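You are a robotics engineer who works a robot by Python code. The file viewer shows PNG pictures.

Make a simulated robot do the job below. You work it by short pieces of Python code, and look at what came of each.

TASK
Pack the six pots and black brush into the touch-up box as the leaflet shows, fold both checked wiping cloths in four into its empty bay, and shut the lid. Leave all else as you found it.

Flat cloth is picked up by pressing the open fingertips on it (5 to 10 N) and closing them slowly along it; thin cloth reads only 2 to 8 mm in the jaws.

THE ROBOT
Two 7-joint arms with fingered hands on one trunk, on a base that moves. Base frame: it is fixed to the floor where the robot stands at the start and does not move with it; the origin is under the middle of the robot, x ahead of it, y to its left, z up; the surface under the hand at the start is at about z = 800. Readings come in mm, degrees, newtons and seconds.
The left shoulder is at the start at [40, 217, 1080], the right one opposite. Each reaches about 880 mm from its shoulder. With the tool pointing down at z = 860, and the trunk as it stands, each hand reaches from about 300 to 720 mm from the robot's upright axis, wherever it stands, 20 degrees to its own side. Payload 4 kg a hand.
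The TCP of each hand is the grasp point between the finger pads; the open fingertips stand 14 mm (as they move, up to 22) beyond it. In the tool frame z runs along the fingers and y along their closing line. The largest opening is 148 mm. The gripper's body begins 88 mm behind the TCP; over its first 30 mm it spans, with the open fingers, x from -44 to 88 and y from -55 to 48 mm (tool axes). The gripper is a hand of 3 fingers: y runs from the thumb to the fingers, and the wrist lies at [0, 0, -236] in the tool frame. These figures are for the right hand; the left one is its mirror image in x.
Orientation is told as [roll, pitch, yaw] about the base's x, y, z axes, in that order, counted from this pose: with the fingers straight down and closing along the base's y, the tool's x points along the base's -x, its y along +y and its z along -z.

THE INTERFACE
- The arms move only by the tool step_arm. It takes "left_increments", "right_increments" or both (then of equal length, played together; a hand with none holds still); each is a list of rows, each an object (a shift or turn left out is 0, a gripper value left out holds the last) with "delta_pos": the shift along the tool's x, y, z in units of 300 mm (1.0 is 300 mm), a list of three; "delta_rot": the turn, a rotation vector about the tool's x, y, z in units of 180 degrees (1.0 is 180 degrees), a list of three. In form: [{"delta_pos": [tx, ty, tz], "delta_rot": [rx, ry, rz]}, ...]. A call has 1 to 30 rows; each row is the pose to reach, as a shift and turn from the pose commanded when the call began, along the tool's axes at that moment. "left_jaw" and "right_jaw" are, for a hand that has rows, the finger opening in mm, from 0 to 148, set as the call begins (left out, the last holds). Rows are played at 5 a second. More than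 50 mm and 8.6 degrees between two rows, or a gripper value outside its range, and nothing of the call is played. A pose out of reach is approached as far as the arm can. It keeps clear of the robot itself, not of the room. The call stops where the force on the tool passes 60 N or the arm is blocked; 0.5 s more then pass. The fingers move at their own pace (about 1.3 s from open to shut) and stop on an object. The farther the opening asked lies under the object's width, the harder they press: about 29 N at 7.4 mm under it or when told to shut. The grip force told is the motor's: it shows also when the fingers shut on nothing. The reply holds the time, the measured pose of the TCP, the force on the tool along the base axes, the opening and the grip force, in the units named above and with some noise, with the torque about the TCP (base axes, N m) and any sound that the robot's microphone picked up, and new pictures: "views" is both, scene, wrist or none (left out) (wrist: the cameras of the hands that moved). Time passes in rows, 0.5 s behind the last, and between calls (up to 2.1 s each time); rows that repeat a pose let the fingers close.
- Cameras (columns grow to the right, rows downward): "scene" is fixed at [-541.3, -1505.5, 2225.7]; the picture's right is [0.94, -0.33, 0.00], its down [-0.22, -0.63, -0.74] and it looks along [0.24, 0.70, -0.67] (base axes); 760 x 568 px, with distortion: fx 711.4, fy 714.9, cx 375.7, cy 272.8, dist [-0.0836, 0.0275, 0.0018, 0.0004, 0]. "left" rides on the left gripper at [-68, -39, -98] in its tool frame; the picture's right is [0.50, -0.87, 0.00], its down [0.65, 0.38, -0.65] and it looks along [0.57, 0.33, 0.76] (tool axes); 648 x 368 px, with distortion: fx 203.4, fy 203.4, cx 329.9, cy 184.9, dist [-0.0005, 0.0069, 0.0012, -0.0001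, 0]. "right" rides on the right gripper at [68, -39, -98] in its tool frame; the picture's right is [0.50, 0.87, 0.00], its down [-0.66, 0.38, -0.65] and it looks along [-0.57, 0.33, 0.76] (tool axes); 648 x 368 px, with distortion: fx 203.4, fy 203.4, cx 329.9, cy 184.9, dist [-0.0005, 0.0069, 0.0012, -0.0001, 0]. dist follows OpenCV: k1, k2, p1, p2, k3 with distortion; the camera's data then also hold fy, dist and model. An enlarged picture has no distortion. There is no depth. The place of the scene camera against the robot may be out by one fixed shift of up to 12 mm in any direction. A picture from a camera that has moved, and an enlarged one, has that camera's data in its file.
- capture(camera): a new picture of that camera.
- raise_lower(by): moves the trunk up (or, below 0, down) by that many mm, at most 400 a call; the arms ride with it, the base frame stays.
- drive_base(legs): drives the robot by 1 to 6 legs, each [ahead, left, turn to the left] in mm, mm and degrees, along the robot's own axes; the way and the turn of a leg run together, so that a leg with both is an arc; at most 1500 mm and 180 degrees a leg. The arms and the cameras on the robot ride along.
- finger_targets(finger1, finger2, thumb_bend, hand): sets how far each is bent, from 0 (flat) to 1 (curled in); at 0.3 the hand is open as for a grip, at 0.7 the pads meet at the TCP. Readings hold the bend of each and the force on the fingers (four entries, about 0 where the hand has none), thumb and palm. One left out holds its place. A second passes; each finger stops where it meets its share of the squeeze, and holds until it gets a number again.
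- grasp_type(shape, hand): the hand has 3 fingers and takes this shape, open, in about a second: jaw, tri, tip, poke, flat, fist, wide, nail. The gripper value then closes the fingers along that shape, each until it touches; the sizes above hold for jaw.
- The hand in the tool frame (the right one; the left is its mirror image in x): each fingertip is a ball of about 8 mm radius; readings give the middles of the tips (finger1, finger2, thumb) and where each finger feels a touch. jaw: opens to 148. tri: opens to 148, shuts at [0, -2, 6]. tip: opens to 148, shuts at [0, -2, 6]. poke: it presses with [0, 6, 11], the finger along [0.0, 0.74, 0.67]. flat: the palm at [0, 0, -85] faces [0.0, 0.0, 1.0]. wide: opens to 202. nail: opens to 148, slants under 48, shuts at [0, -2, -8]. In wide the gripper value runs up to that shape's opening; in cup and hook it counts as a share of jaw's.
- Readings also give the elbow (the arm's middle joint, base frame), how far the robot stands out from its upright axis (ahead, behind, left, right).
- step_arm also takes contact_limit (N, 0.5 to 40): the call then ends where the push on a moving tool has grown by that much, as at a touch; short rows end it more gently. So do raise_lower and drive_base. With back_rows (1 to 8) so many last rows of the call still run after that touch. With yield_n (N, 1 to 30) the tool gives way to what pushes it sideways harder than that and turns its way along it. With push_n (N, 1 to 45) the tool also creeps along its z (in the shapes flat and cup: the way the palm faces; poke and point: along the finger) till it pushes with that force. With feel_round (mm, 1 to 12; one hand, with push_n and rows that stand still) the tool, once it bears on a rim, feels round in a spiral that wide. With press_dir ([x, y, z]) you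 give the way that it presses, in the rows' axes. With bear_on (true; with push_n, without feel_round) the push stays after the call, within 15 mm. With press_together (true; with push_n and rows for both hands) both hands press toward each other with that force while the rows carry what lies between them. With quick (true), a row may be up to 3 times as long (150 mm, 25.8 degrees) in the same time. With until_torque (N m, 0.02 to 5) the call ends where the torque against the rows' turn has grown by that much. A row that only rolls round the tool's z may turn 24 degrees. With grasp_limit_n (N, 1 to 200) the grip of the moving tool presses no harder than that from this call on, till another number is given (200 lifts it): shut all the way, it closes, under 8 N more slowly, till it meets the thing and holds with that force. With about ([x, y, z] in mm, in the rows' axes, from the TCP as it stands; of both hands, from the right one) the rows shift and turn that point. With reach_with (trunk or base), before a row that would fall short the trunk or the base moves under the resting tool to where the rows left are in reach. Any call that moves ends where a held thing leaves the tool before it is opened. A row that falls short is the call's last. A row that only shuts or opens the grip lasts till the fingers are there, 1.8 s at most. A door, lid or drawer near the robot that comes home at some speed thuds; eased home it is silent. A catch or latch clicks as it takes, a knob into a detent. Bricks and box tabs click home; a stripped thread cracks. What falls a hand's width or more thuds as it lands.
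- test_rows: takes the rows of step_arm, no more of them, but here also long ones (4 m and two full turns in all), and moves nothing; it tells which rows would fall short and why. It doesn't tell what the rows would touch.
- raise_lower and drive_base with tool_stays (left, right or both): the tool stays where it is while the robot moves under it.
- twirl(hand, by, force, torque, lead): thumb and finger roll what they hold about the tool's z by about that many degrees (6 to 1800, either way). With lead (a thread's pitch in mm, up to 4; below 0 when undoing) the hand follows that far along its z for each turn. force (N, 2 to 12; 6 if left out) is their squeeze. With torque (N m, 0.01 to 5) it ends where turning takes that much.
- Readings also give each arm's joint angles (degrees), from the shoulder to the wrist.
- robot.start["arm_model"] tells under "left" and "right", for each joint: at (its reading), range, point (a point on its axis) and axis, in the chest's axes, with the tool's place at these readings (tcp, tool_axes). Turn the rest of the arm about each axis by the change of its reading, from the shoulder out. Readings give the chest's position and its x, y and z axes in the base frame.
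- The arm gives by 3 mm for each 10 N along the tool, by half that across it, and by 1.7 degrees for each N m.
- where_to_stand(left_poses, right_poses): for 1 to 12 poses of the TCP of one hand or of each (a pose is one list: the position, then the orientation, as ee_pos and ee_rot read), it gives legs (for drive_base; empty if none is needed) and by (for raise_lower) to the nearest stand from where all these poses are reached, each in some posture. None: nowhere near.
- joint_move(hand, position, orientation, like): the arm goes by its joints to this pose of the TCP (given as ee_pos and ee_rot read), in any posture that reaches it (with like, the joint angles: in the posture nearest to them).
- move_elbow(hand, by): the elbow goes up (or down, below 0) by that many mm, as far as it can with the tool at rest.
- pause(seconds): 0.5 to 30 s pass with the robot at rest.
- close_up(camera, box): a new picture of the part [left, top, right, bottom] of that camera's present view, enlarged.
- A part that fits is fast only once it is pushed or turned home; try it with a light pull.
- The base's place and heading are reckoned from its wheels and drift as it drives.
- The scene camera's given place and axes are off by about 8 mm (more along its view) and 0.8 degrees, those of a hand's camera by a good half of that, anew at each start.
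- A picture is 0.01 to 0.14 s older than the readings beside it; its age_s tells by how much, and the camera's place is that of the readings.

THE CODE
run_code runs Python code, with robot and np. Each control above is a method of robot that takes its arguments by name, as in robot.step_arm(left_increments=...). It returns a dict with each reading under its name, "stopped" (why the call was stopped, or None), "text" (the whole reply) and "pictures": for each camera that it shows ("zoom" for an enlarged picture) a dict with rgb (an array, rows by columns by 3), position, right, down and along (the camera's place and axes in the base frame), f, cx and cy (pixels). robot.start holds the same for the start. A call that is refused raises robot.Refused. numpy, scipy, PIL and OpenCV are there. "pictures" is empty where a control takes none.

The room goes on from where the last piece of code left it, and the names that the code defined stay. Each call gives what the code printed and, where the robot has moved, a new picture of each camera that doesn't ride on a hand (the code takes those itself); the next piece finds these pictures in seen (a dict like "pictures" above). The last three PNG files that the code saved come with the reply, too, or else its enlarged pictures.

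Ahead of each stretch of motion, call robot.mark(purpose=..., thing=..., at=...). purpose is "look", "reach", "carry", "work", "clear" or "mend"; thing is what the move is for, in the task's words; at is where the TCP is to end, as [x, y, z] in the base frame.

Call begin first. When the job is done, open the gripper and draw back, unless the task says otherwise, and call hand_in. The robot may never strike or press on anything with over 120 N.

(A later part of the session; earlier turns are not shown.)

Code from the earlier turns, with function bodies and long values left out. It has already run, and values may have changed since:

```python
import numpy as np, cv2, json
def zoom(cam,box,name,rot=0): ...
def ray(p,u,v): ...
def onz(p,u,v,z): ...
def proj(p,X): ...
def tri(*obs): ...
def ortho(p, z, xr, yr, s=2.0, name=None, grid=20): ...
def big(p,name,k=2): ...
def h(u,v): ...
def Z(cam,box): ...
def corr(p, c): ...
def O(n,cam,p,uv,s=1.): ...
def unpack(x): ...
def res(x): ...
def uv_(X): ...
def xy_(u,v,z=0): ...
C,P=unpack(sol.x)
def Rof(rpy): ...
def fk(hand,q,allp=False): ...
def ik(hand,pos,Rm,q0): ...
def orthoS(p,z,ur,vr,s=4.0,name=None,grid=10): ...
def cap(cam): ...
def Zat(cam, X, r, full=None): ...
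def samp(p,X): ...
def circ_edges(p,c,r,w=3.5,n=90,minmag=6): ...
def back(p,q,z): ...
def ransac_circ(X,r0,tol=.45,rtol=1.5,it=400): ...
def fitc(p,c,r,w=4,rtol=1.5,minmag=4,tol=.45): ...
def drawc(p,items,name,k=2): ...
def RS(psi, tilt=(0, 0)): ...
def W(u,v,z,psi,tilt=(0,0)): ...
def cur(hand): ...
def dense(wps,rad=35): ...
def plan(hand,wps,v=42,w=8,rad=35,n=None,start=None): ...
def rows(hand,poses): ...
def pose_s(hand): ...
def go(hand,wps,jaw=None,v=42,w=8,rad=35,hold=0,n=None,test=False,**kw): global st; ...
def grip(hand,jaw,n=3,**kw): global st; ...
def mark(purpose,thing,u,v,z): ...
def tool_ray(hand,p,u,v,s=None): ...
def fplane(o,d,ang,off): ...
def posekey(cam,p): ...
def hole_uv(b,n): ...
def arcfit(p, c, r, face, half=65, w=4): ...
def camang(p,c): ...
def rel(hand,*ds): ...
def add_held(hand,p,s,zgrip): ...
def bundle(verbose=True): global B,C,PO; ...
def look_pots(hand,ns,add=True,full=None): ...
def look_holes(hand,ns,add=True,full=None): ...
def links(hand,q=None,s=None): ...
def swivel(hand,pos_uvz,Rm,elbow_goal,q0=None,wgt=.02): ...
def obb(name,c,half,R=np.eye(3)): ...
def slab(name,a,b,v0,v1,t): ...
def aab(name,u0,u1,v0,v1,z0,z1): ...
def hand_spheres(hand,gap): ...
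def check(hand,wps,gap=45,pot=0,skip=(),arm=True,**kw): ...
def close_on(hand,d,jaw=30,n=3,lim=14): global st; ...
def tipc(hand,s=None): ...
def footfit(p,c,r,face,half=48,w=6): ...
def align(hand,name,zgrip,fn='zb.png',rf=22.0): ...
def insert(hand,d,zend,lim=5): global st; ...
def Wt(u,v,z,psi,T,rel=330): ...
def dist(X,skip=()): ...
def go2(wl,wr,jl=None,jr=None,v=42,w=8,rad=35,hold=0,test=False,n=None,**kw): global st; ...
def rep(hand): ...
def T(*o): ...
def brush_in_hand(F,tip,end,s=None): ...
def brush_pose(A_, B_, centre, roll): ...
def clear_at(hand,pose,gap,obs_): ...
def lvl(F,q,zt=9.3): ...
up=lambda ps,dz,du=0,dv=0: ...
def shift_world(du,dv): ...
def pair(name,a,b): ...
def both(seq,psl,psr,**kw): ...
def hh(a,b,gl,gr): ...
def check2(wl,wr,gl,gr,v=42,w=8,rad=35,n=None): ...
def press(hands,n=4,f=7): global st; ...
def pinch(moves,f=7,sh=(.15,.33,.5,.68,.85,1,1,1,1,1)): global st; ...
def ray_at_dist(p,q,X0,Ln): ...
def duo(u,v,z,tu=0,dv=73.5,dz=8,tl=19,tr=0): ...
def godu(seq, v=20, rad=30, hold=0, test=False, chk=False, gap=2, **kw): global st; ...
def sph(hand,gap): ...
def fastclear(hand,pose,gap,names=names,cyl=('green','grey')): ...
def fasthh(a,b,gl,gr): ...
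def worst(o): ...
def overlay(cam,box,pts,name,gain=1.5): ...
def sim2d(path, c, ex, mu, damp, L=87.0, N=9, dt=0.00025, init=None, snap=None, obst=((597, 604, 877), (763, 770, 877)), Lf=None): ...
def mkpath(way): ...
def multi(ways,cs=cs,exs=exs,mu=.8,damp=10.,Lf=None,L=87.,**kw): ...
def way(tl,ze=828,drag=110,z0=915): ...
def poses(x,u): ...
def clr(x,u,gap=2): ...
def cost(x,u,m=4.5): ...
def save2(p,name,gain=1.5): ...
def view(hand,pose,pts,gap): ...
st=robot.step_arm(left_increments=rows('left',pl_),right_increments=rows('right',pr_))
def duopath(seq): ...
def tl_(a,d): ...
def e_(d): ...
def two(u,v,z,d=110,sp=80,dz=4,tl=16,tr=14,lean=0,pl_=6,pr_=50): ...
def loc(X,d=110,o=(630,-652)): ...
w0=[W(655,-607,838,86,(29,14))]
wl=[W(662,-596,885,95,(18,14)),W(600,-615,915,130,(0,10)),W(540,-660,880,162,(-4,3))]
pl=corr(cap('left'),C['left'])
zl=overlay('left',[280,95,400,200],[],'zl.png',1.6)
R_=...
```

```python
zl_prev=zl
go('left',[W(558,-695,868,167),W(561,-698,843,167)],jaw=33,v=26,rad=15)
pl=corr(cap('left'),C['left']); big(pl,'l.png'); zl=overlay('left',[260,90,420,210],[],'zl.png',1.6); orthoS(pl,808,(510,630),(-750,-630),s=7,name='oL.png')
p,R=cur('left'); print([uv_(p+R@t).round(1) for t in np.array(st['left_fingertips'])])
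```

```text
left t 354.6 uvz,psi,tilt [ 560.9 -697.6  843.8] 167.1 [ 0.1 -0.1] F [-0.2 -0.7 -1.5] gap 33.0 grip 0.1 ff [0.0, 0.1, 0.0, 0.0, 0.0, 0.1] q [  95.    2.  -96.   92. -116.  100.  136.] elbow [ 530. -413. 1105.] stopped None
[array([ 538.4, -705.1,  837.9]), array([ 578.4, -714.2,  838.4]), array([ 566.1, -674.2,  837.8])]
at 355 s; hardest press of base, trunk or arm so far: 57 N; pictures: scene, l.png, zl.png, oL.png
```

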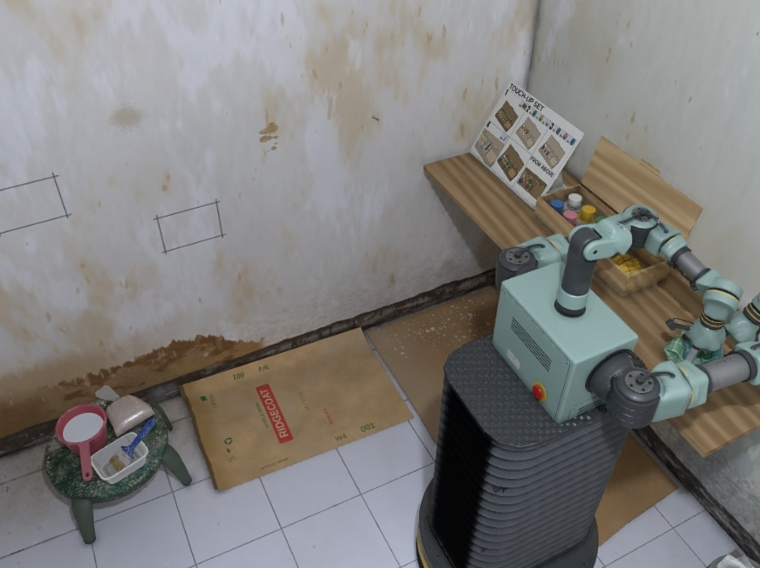

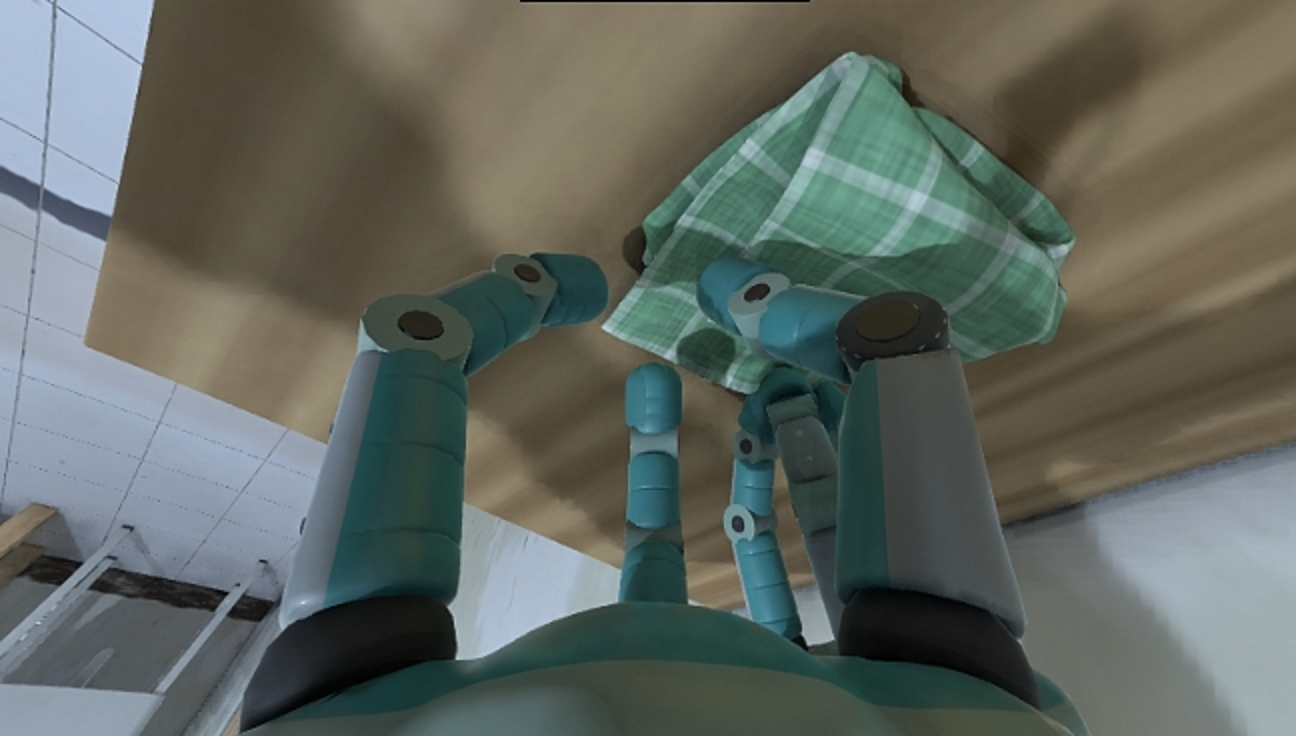

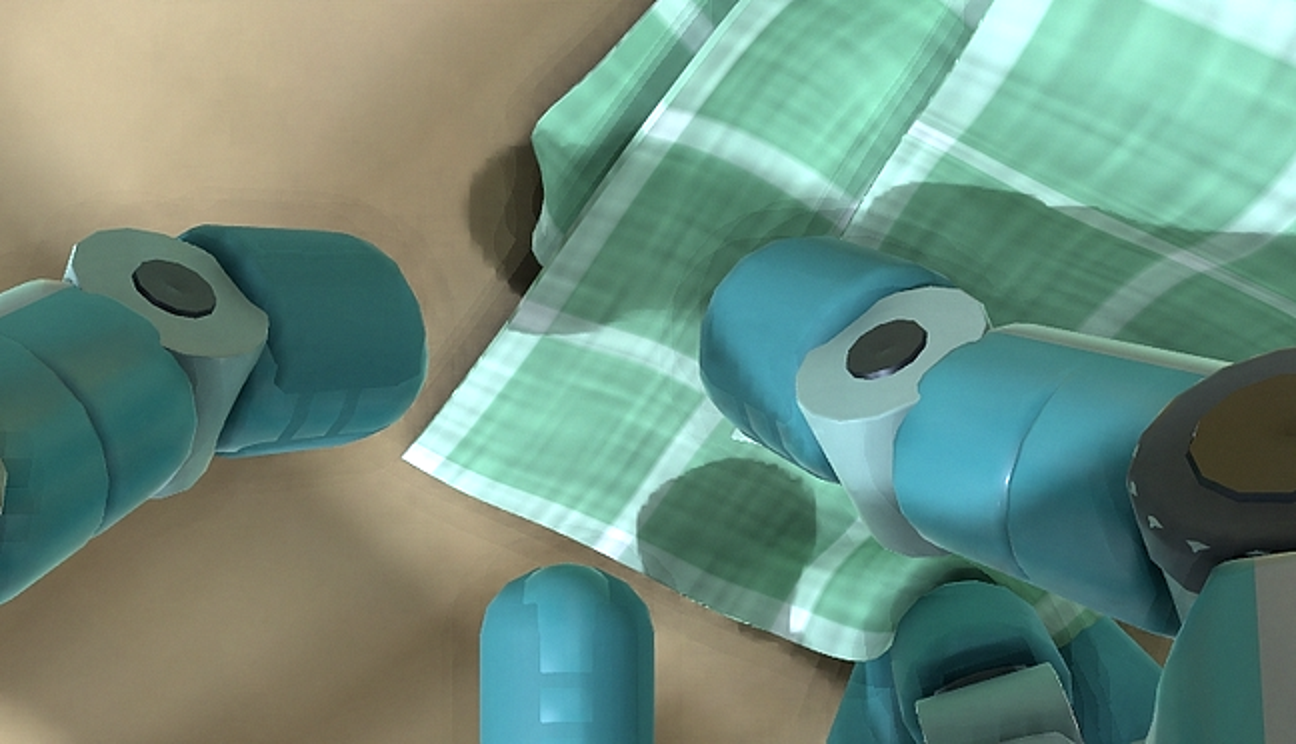

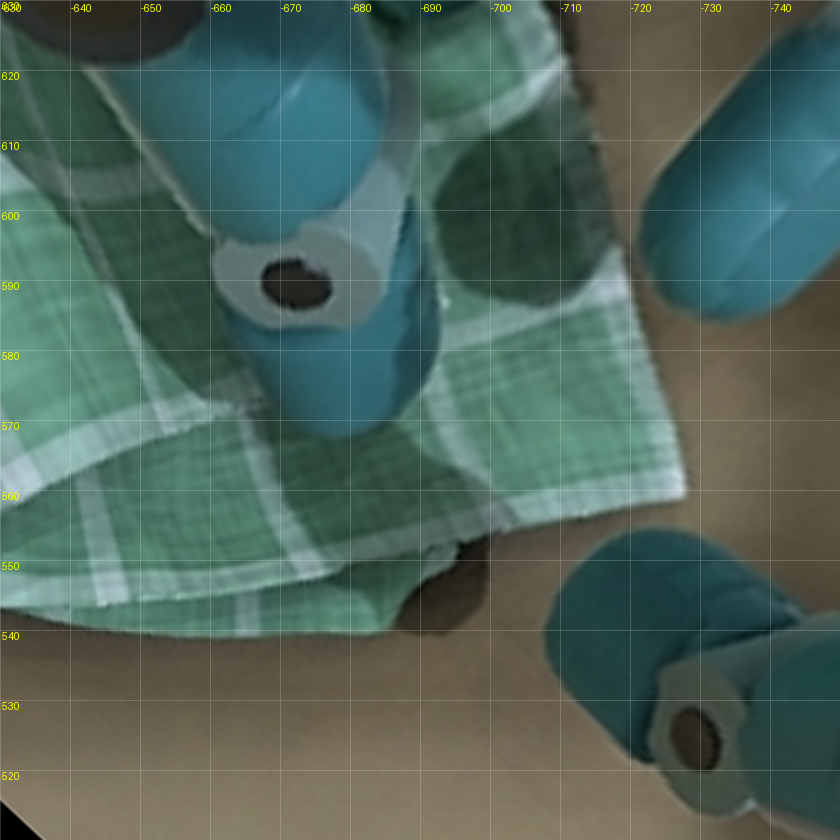

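```python
go('left',[W(561,-695,821,167)],v=12)
press(['left'],n=3,f=7)
pinch({'left':(6,1.5,0)},f=7,sh=(.2,.45,.7,.9,1,1,1,1))
pl=corr(cap('left'),C['left']); zl=overlay('left',[260,90,420,210],[],'zl.png',1.6)
def strip(u,v,z,d,sp=78,dz=-18,tl=10,tr=16,lean=0,pl_=-10,pr_=-52):
    # right hand at (u,v,z); left hand sp away in direction d; lean along d-90
    f=np.array(tl_(lean,d-90)); P=np.array([u,v])+sp*e_(d)
    return W(*P,z+dz,d+pl_,np.array(tl_(tl,d))+f),W(u,v,z,d+pr_,np.array(tl_(tr,d+180))+f)
for z in (1000,1060,1110):
    a,b=strip(650,-660,z,160,lean=-10); print(z,round(fasthh(a,b,1,1))); go2([a],[b],test=True)
```

```text
left t 355.8 uvz,psi,tilt [ 562.  -696.7  822.6] 167.1 [ 0.1 -0.1] F [-0.4  0.1 -0.2] gap 33.0 grip 0.1 ff [0.1, 0.0, 0.0, 0.0, 0.0, 0.0] q [  93.    2.  -98.   92. -117.   99.  136.] elbow [ 533. -413. 1093.] stopped None
left t 356.8 uvz,psi,tilt [ 560.8 -696.5  815.4] 167.1 [-0.2 -0.1] F [-0.   0.7  7.4] gap 33.9 grip 0.0 ff [0.0, 0.0, 0.1, 0.1, 0.1, 0.0] q [  92.    2.  -98.   92. -118.   98.  137.] elbow [ 533. -413. 1087.] stopped None
left t 358.9 uvz,psi,tilt [ 565.9 -694.3  815.2] 167.0 [-0.  -0.1] F [-0.6 -0.1  5.3] gap 5.6 grip 7.6 ff [0.9, 0.0, 0.1, 0.0, 0.0, 0.0] q [  93.    2.  -98.   91. -117.   98.  136.] elbow [ 530. -411. 1088.] stopped None
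   tips [[-5.1, 2.9, 6.3], [9.6, 4.1, 6.4], [-0.4, -11.7, 5.1]]
1000 23
7 every row is in reach
left fingertips at the last pose, as now bent (base frame): [[652.0, -553.0, 974.0], [663.0, -561.0, 975.0], [660.0, -542.0, 978.0]]
right fingertips at the last pose, as now bent (base frame): [[727.0, -576.0, 992.0], [722.0, -566.0, 998.0], [736.0, -566.0, 993.0]]
1060 23
8 every row is in reach
left fingertips at the last pose, as now bent (base frame): [[652.0, -553.0, 1034.0], [663.0, -561.0, 1035.0], [660.0, -542.0, 1038.0]]
right fingertips at the last pose, as now bent (base frame): [[727.0, -576.0, 1052.0], [722.0, -566.0, 1058.0], [736.0, -565.0, 1053.0]]
1110 23
9 every row is in reach
left fingertips at the last pose, as now bent (base frame): [[652.0, -553.0, 1084.0], [664.0, -561.0, 1085.0], [660.0, -542.0, 1088.0]]
right fingertips at the last pose, as now bent (base frame): [[728.0, -576.0, 1102.0], [722.0, -566.0, 1108.0], [736.0, -565.0, 1103.0]]
at 360 s; hardest press of base, trunk or arm so far: 57 N; pictures: scene, zl.png
```

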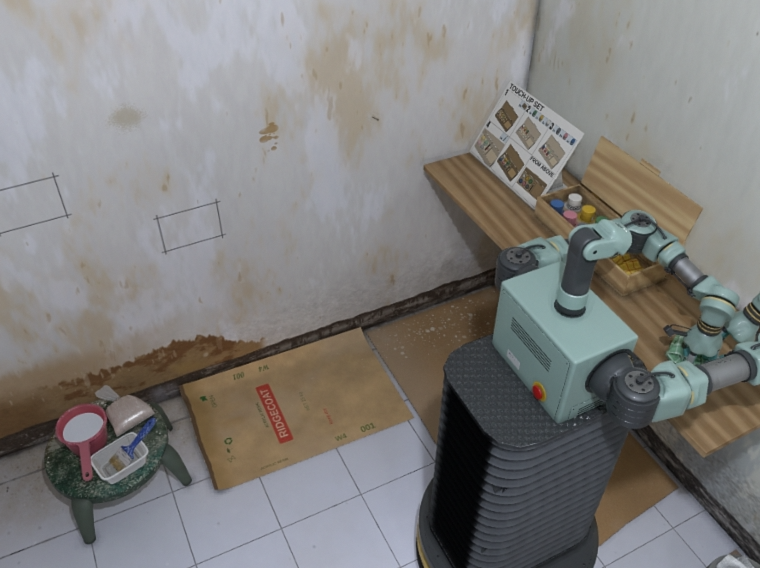

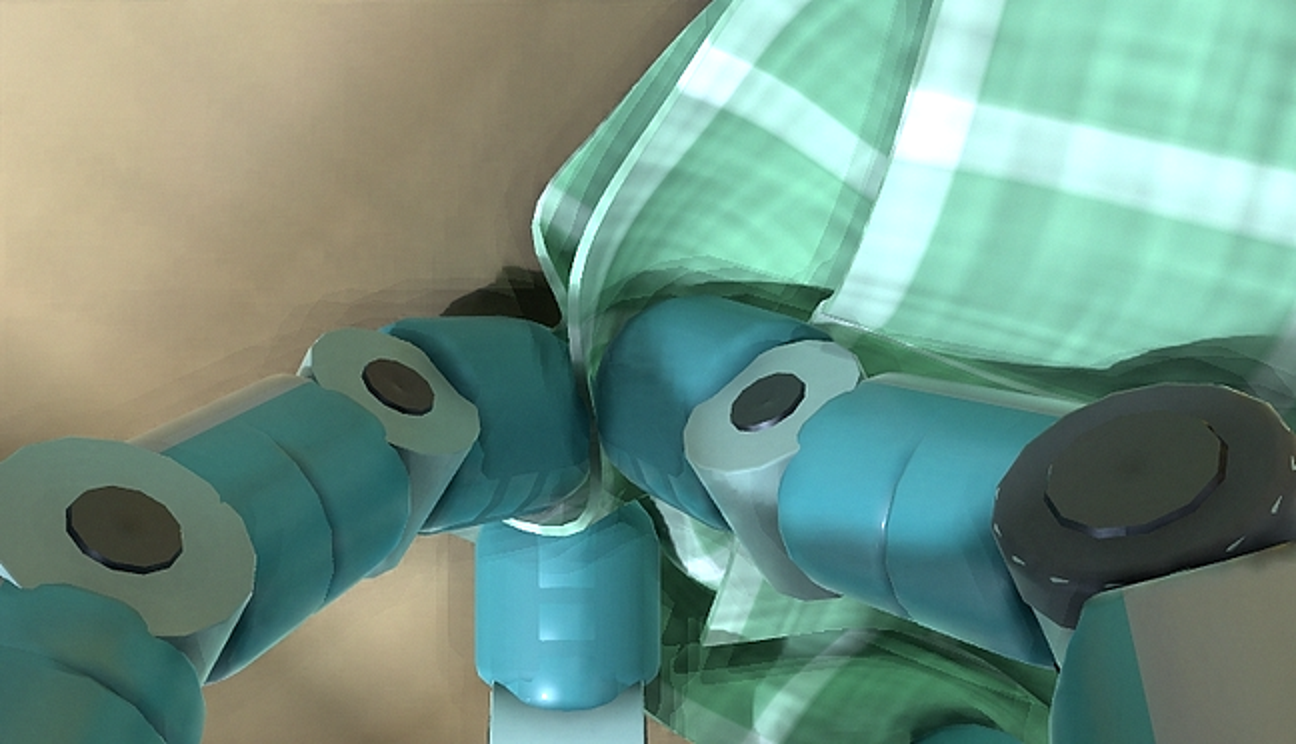

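```python
k=dict(sp=74,pl_=-16)
seq=[strip(640,-680,880,183,dz=-14,tl=4,tr=22,pr_=-53,**k),strip(638,-655,965,178,dz=-18,tl=8,tr=18,pr_=-50,**k),strip(628,-660,1045,150,dz=-18,tl=10,tr=14,pr_=-46,lean=-6,**k),strip(600,-690,1075,105,dz=-18,tl=12,tr=12,pr_=-42,lean=-12,**k)]
wl=[s[0] for s in seq]; wr=[s[1] for s in seq]
def sync(wl,wr,v=30,w=7,rad=35):
    Pl,Rl=dense([cur('left')]+wl,rad); Pr,Rr_=dense([cur('right')]+wr,rad)
    ds=np.max([np.linalg.norm(np.diff(Pr,axis=0),axis=1)/v,np.linalg.norm(np.diff(Pl,axis=0),axis=1)/v,np.degrees((Rr_[:-1].inv()*Rr_[1:]).magnitude())/w,np.degrees((Rl[:-1].inv()*Rl[1:]).magnitude())/w],axis=0)+1e-9; s=np.r_[0,np.cumsum(ds)]
    prof=lambda n: np.minimum(1,np.minimum((np.arange(n)+1)/2.5,(n-np.arange(n))/3.)); n=1
    while prof(n).sum()<s[-1]: n+=1
    sp=prof(n); idx=np.clip(np.searchsorted(s,np.cumsum(sp)/sp.sum()*s[-1]-1e-9),0,len(s)-1); idx[-1]=len(s)-1
    return [(Pl[i],Rl[i].as_matrix()) for i in idx],[(Pr[i],Rr_[i].as_matrix()) for i in idx]
def gos(wl,wr,test=False,hold=0,v=30,w=7,rad=35,**kw):
    global st
    a,b=sync(wl,wr,v,w,rad); a+=[a[-1]]*hold; b+=[b[-1]]*hold
    A=dict(left_increments=rows('left',a),right_increments=rows('right',b))
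    if test:
        print(len(a),'hh',[round(fasthh(x,y,5,1)) for x,y in zip(a,b)],'sp',[round(np.linalg.norm(x[0]-y[0])) for x,y in zip(a,b)]); print(robot.test_rows(**A)['text'].split('\n')[0]); return a,b
    st=robot.step_arm(**A,**kw); rep('left'); rep('right')
_=gos(wl,wr,test=True)
```

```text
18 hh [12, 14, 16, 16, 16, 15, 15, 14, 14, 12, 12, 11, 11, 11, 12, 14, 15, 16] sp [75, 75, 75, 76, 76, 75, 74, 74, 74, 73, 72, 71, 71, 71, 72, 74, 75, 76]
every row is in reach
at 360 s; hardest press of base, trunk or arm so far: 57 N; pictures: scene
```

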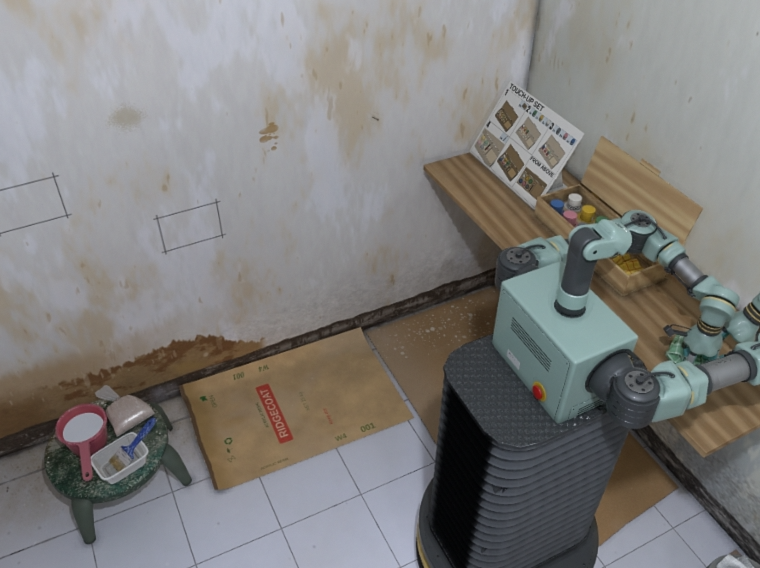

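```python
mark('carry','green checked cloth: hang it as a once-folded strip',600,-690,1075)
gos(wl,wr)
pr=corr(cap('right'),C['right']); pl=corr(cap('left'),C['left']); zr=overlay('right',[170,20,480,230],[],'zr.png',1.5); zl=overlay('left',[170,20,480,230],[],'zl.png',1.4); zs=overlay('scene',[660,255,760,365],[],'zs.png',1.3)
```

```text
left t 363.5 uvz,psi,tilt [ 582.  -619.8 1055. ] 89.3 [-14.7   8.5] F [-0.4  0.2  0.6] gap 5.5 grip 7.5 ff [0.0, 0.0, 0.0, 0.0, 0.1, 0.0] q [ 120.   20.  -91.  104. -104.   98.   54.] elbow [ 473. -301. 1252.] stopped None
right t 363.5 uvz,psi,tilt [ 602.3 -691.  1076.5] 63.0 [ -8.4 -14.7] F [-0.5 -0.  -0.3] gap 0.1 grip 7.5 ff [0.0, 0.0, 0.0, 0.1, 0.0, 0.0] q [119.  30. -90.  98. -98. 102.  65.] elbow [ 455. -985. 1232.] stopped None
at 365 s; hardest press of base, trunk or arm so far: 57 N; pictures: scene, zr.png, zl.png, zs.png
```

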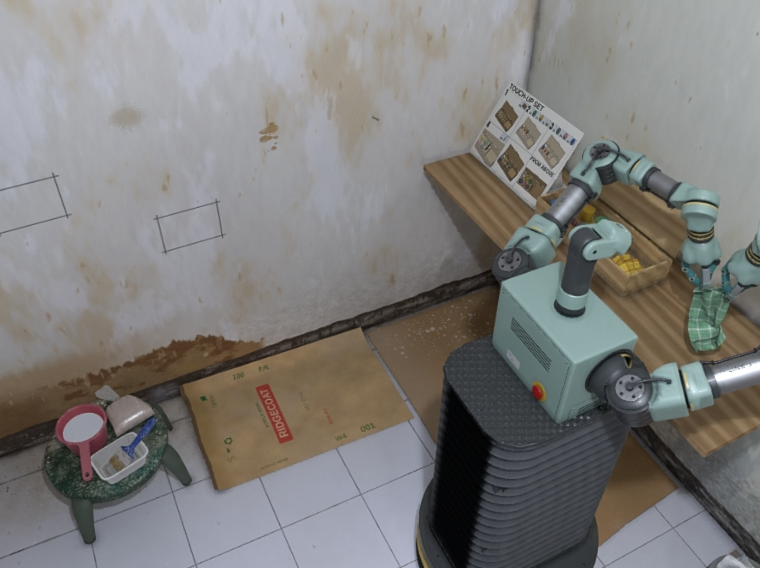

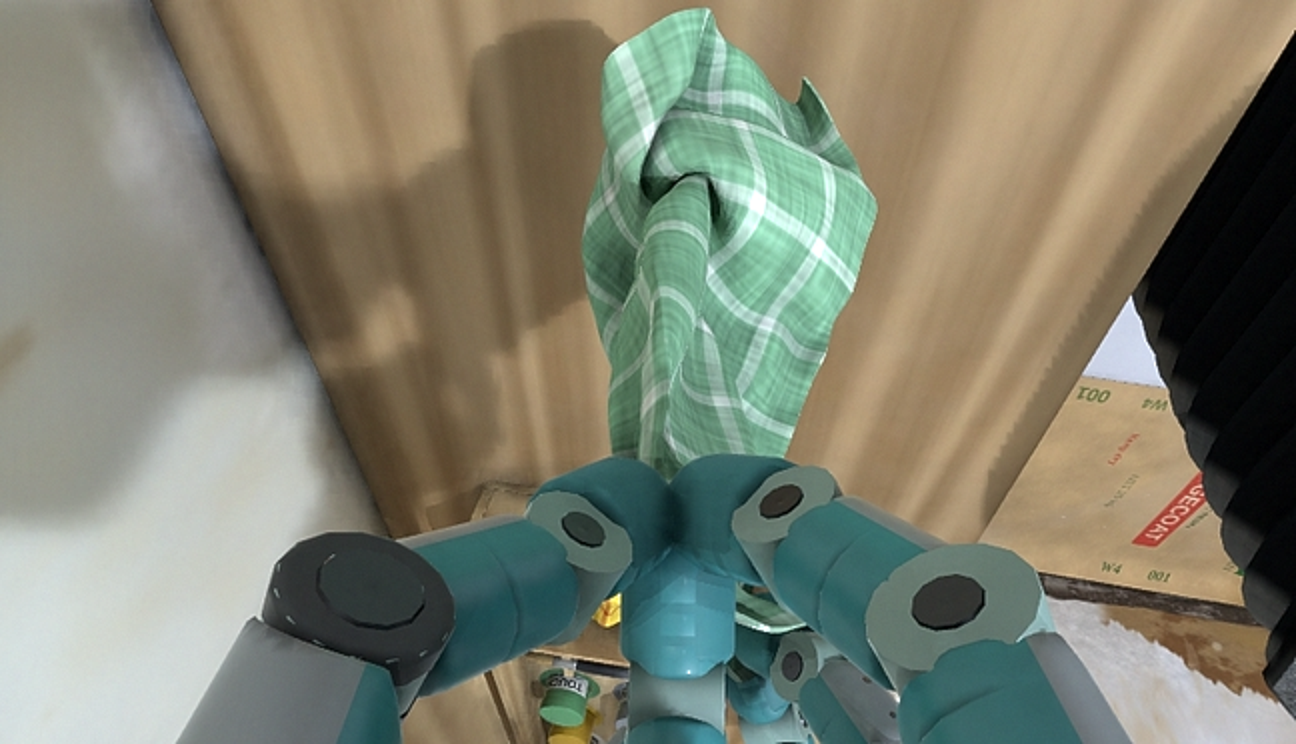

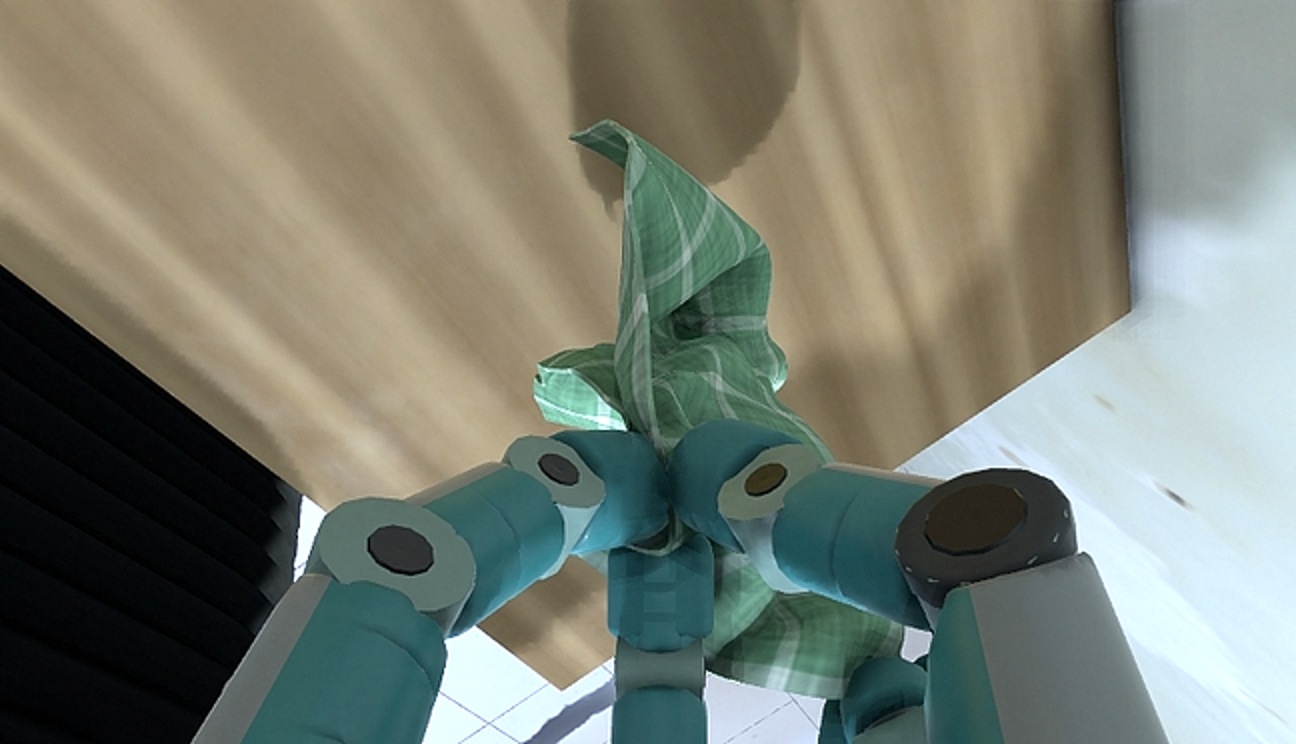

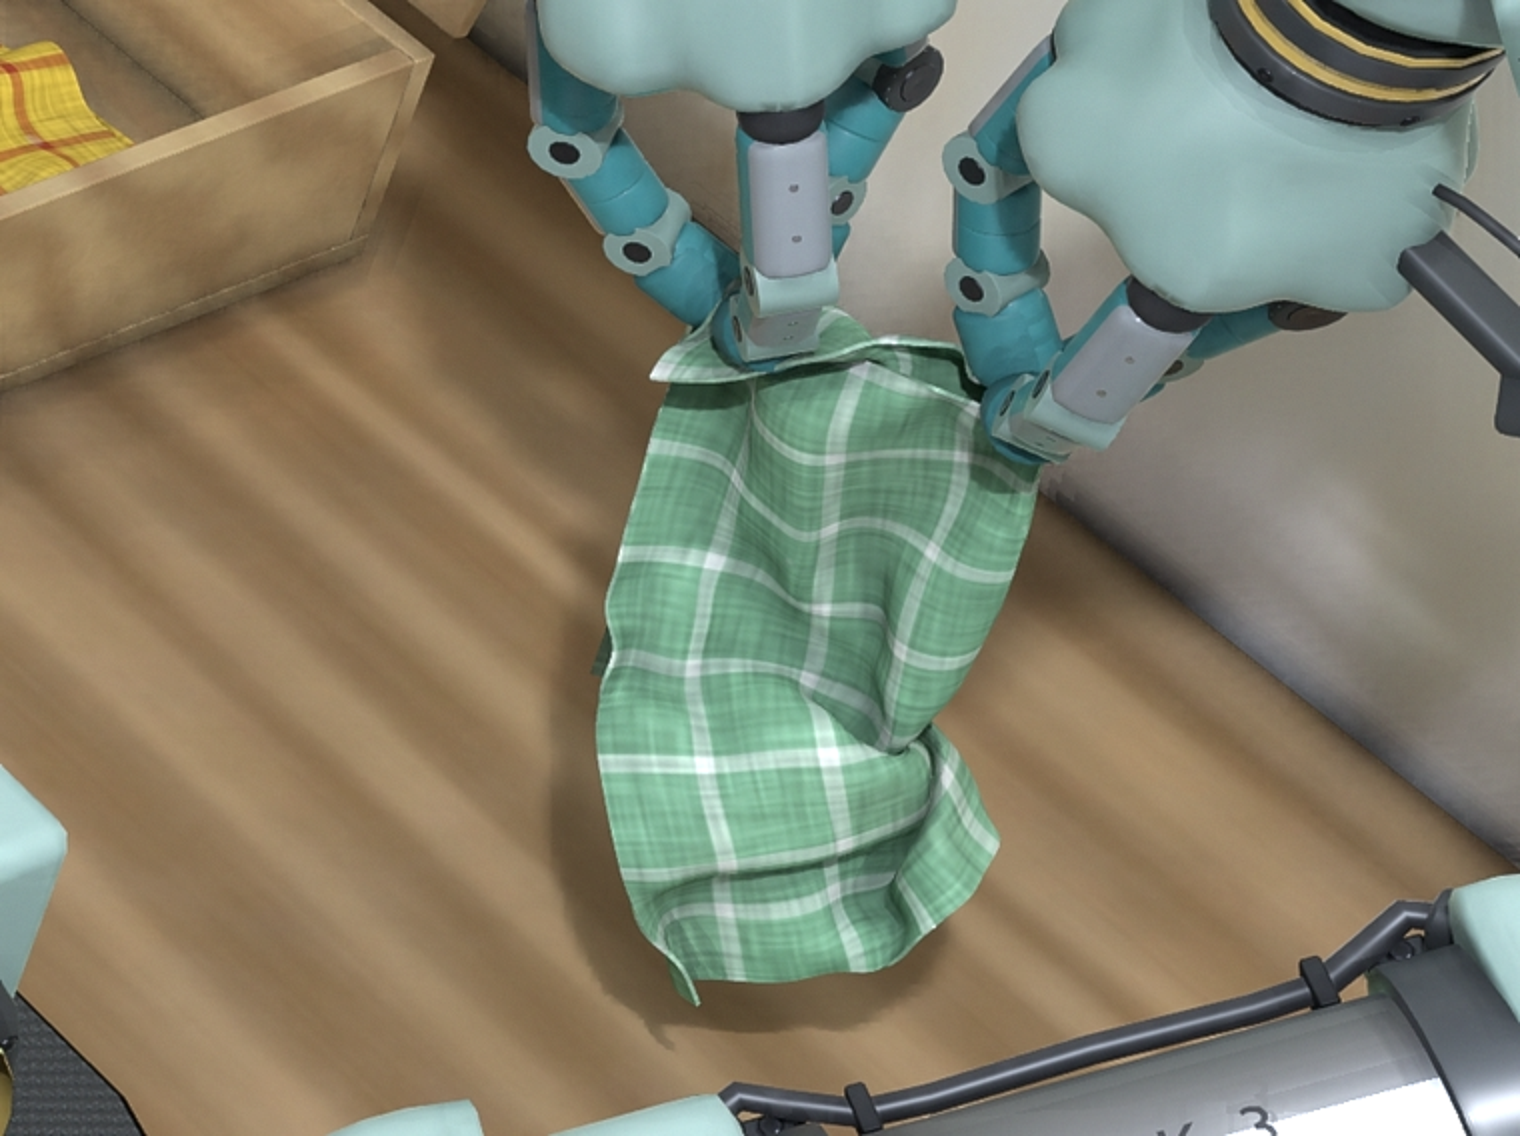

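```python
for nme,a,b in [('OBc s-r',(zs,(697,1003)),(zr,(805,78))),('OBc s-l',(zs,(697,1003)),(zl,(572,138))),('OTc s-l',(zs,(594,672)),(zl,(572,138))),('crease end',(zs,(998,845)),(zr,(708,10))),('crease end2',(zs,(998,845)),(zr,(612,50))),('dimple',(zs,(905,750)),(zr,(700,180))),('lobe',(zs,(612,660)),(zl,(538,375))),('lobe r',(zs,(600,765)),(zr,(875,205)))]:
    X,e=T(a,b); print(nme,X,e)
zr2=overlay('right',[265,10,385,110],[],'zr.png',1.6); zl2=overlay('left',[270,40,400,160],[],'zl.png',1.7)
```

```text
OBc s-r [ 589.9 -676.3  839.3] [4.0, 4.0]
OBc s-l [ 634.9 -636.   783.9] [9.7, 9.7]
OTc s-l [ 616.1 -600.2  883.6] [5.1, 5.1]
crease end [ 617.3 -716.9  922.7] [5.5, 5.5]
crease end2 [ 650.1 -697.2  890.9] [3.4, 3.4]
dimple [ 617.2 -681.   926.7] [1.7, 1.7]
lobe [ 566.7 -632.6  939.3] [4.0, 4.0]
lobe r [ 560.7 -654.2  905.7] [15.3, 15.3]
at 365 s; hardest press of base, trunk or arm so far: 57 N; pictures: zr.png, zl.png
```

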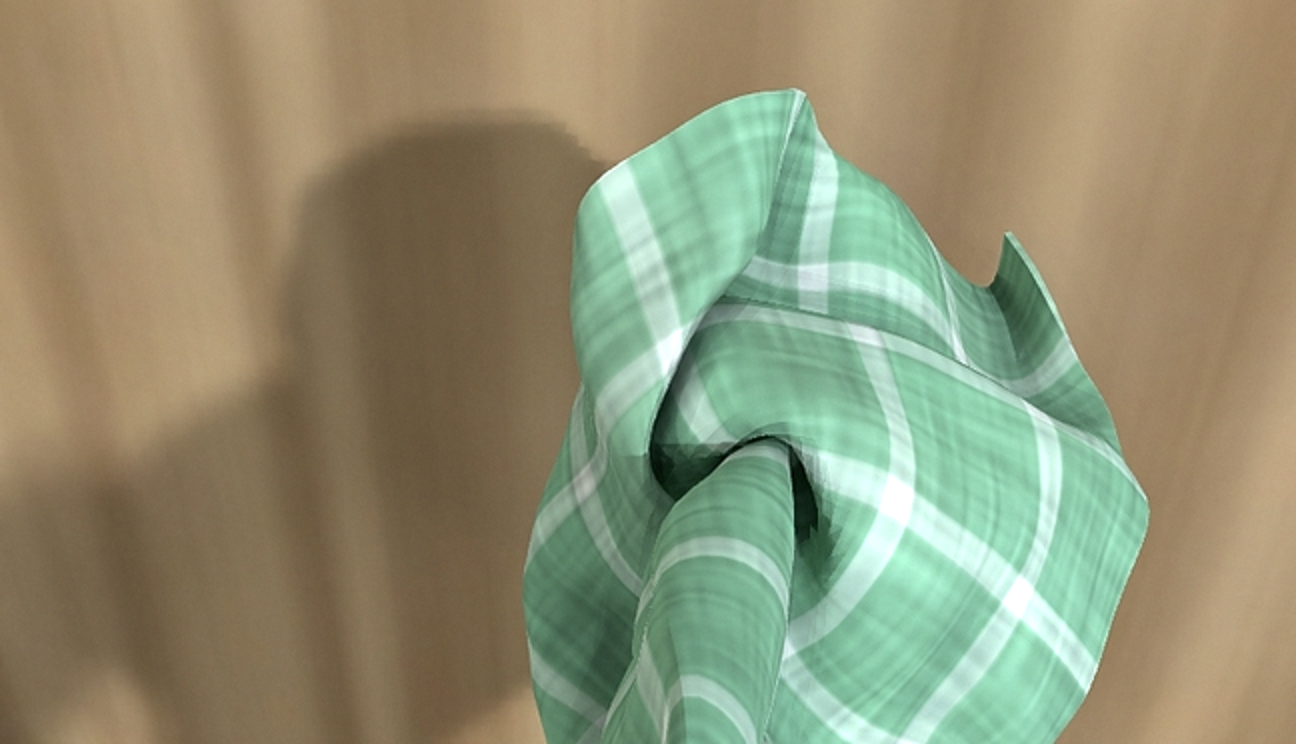

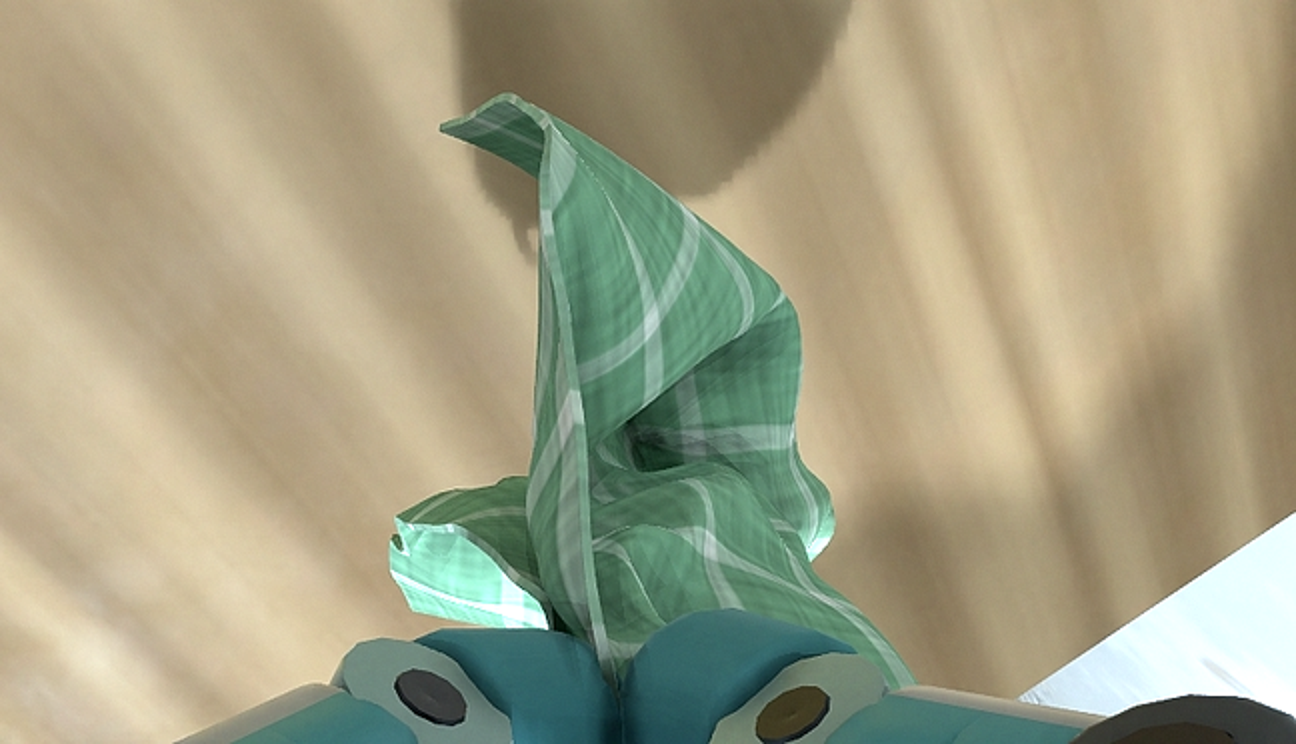

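```python
def shake(offs,**kw):
    global st
    A={}
    for hnd in ('left','right'):
        p,R=cur(hnd); A[hnd+'_increments']=rows(hnd,[(p+xy_(*o),R) for o in offs])
    if kw.pop('test',False): print(robot.test_rows(**A)['text'].split('\n')[0]); return
    st=robot.step_arm(**A,quick=True); rep('left'); rep('right')
e=e_(15)
offs=[(*(a*e),z) for a,z in ((45,25),(45,25),(-55,25),(-55,25),(50,25),(50,25),(-55,25),(-55,25),(0,-10),(0,55),(0,0),(0,0))]
shake(offs,test=True)
mark('mend','green checked cloth: shake the strip straight',600,-690,1075)
shake(offs)
pr=corr(cap('right'),C['right']); pl=corr(cap('left'),C['left']); zr=overlay('right',[170,0,480,210],[],'zr.png',1.5); zl=overlay('left',[170,20,480,230],[],'zl.png',1.4); zs=overlay('scene',[660,255,760,365],[],'zs.png',1.3)
```

```text
every row is in reach
left t 369.3 uvz,psi,tilt [ 584.  -617.4 1055. ] 89.2 [-14.3   8.6] F [-0.1  0.9 -0.5] gap 5.5 grip 7.3 ff [0.0, 0.0, 0.1, 0.0, 0.0, 0.0] q [ 120.   20.  -91.  103. -104.   98.   54.] elbow [ 475. -300. 1254.] stopped None
right t 369.3 uvz,psi,tilt [ 602.4 -691.1 1074.8] 63.1 [ -8.2 -14.6] F [-0.2  0.2 -0.2] gap 0.1 grip 7.5 ff [0.1, 0.0, 0.1, 0.0, 0.1, 0.0] q [118.  30. -89.  98. -98. 103.  65.] elbow [ 458. -985. 1229.] stopped None
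at 371 s; hardest press of base, trunk or arm so far: 57 N; pictures: scene, zr.png, zl.png, zs.png
```

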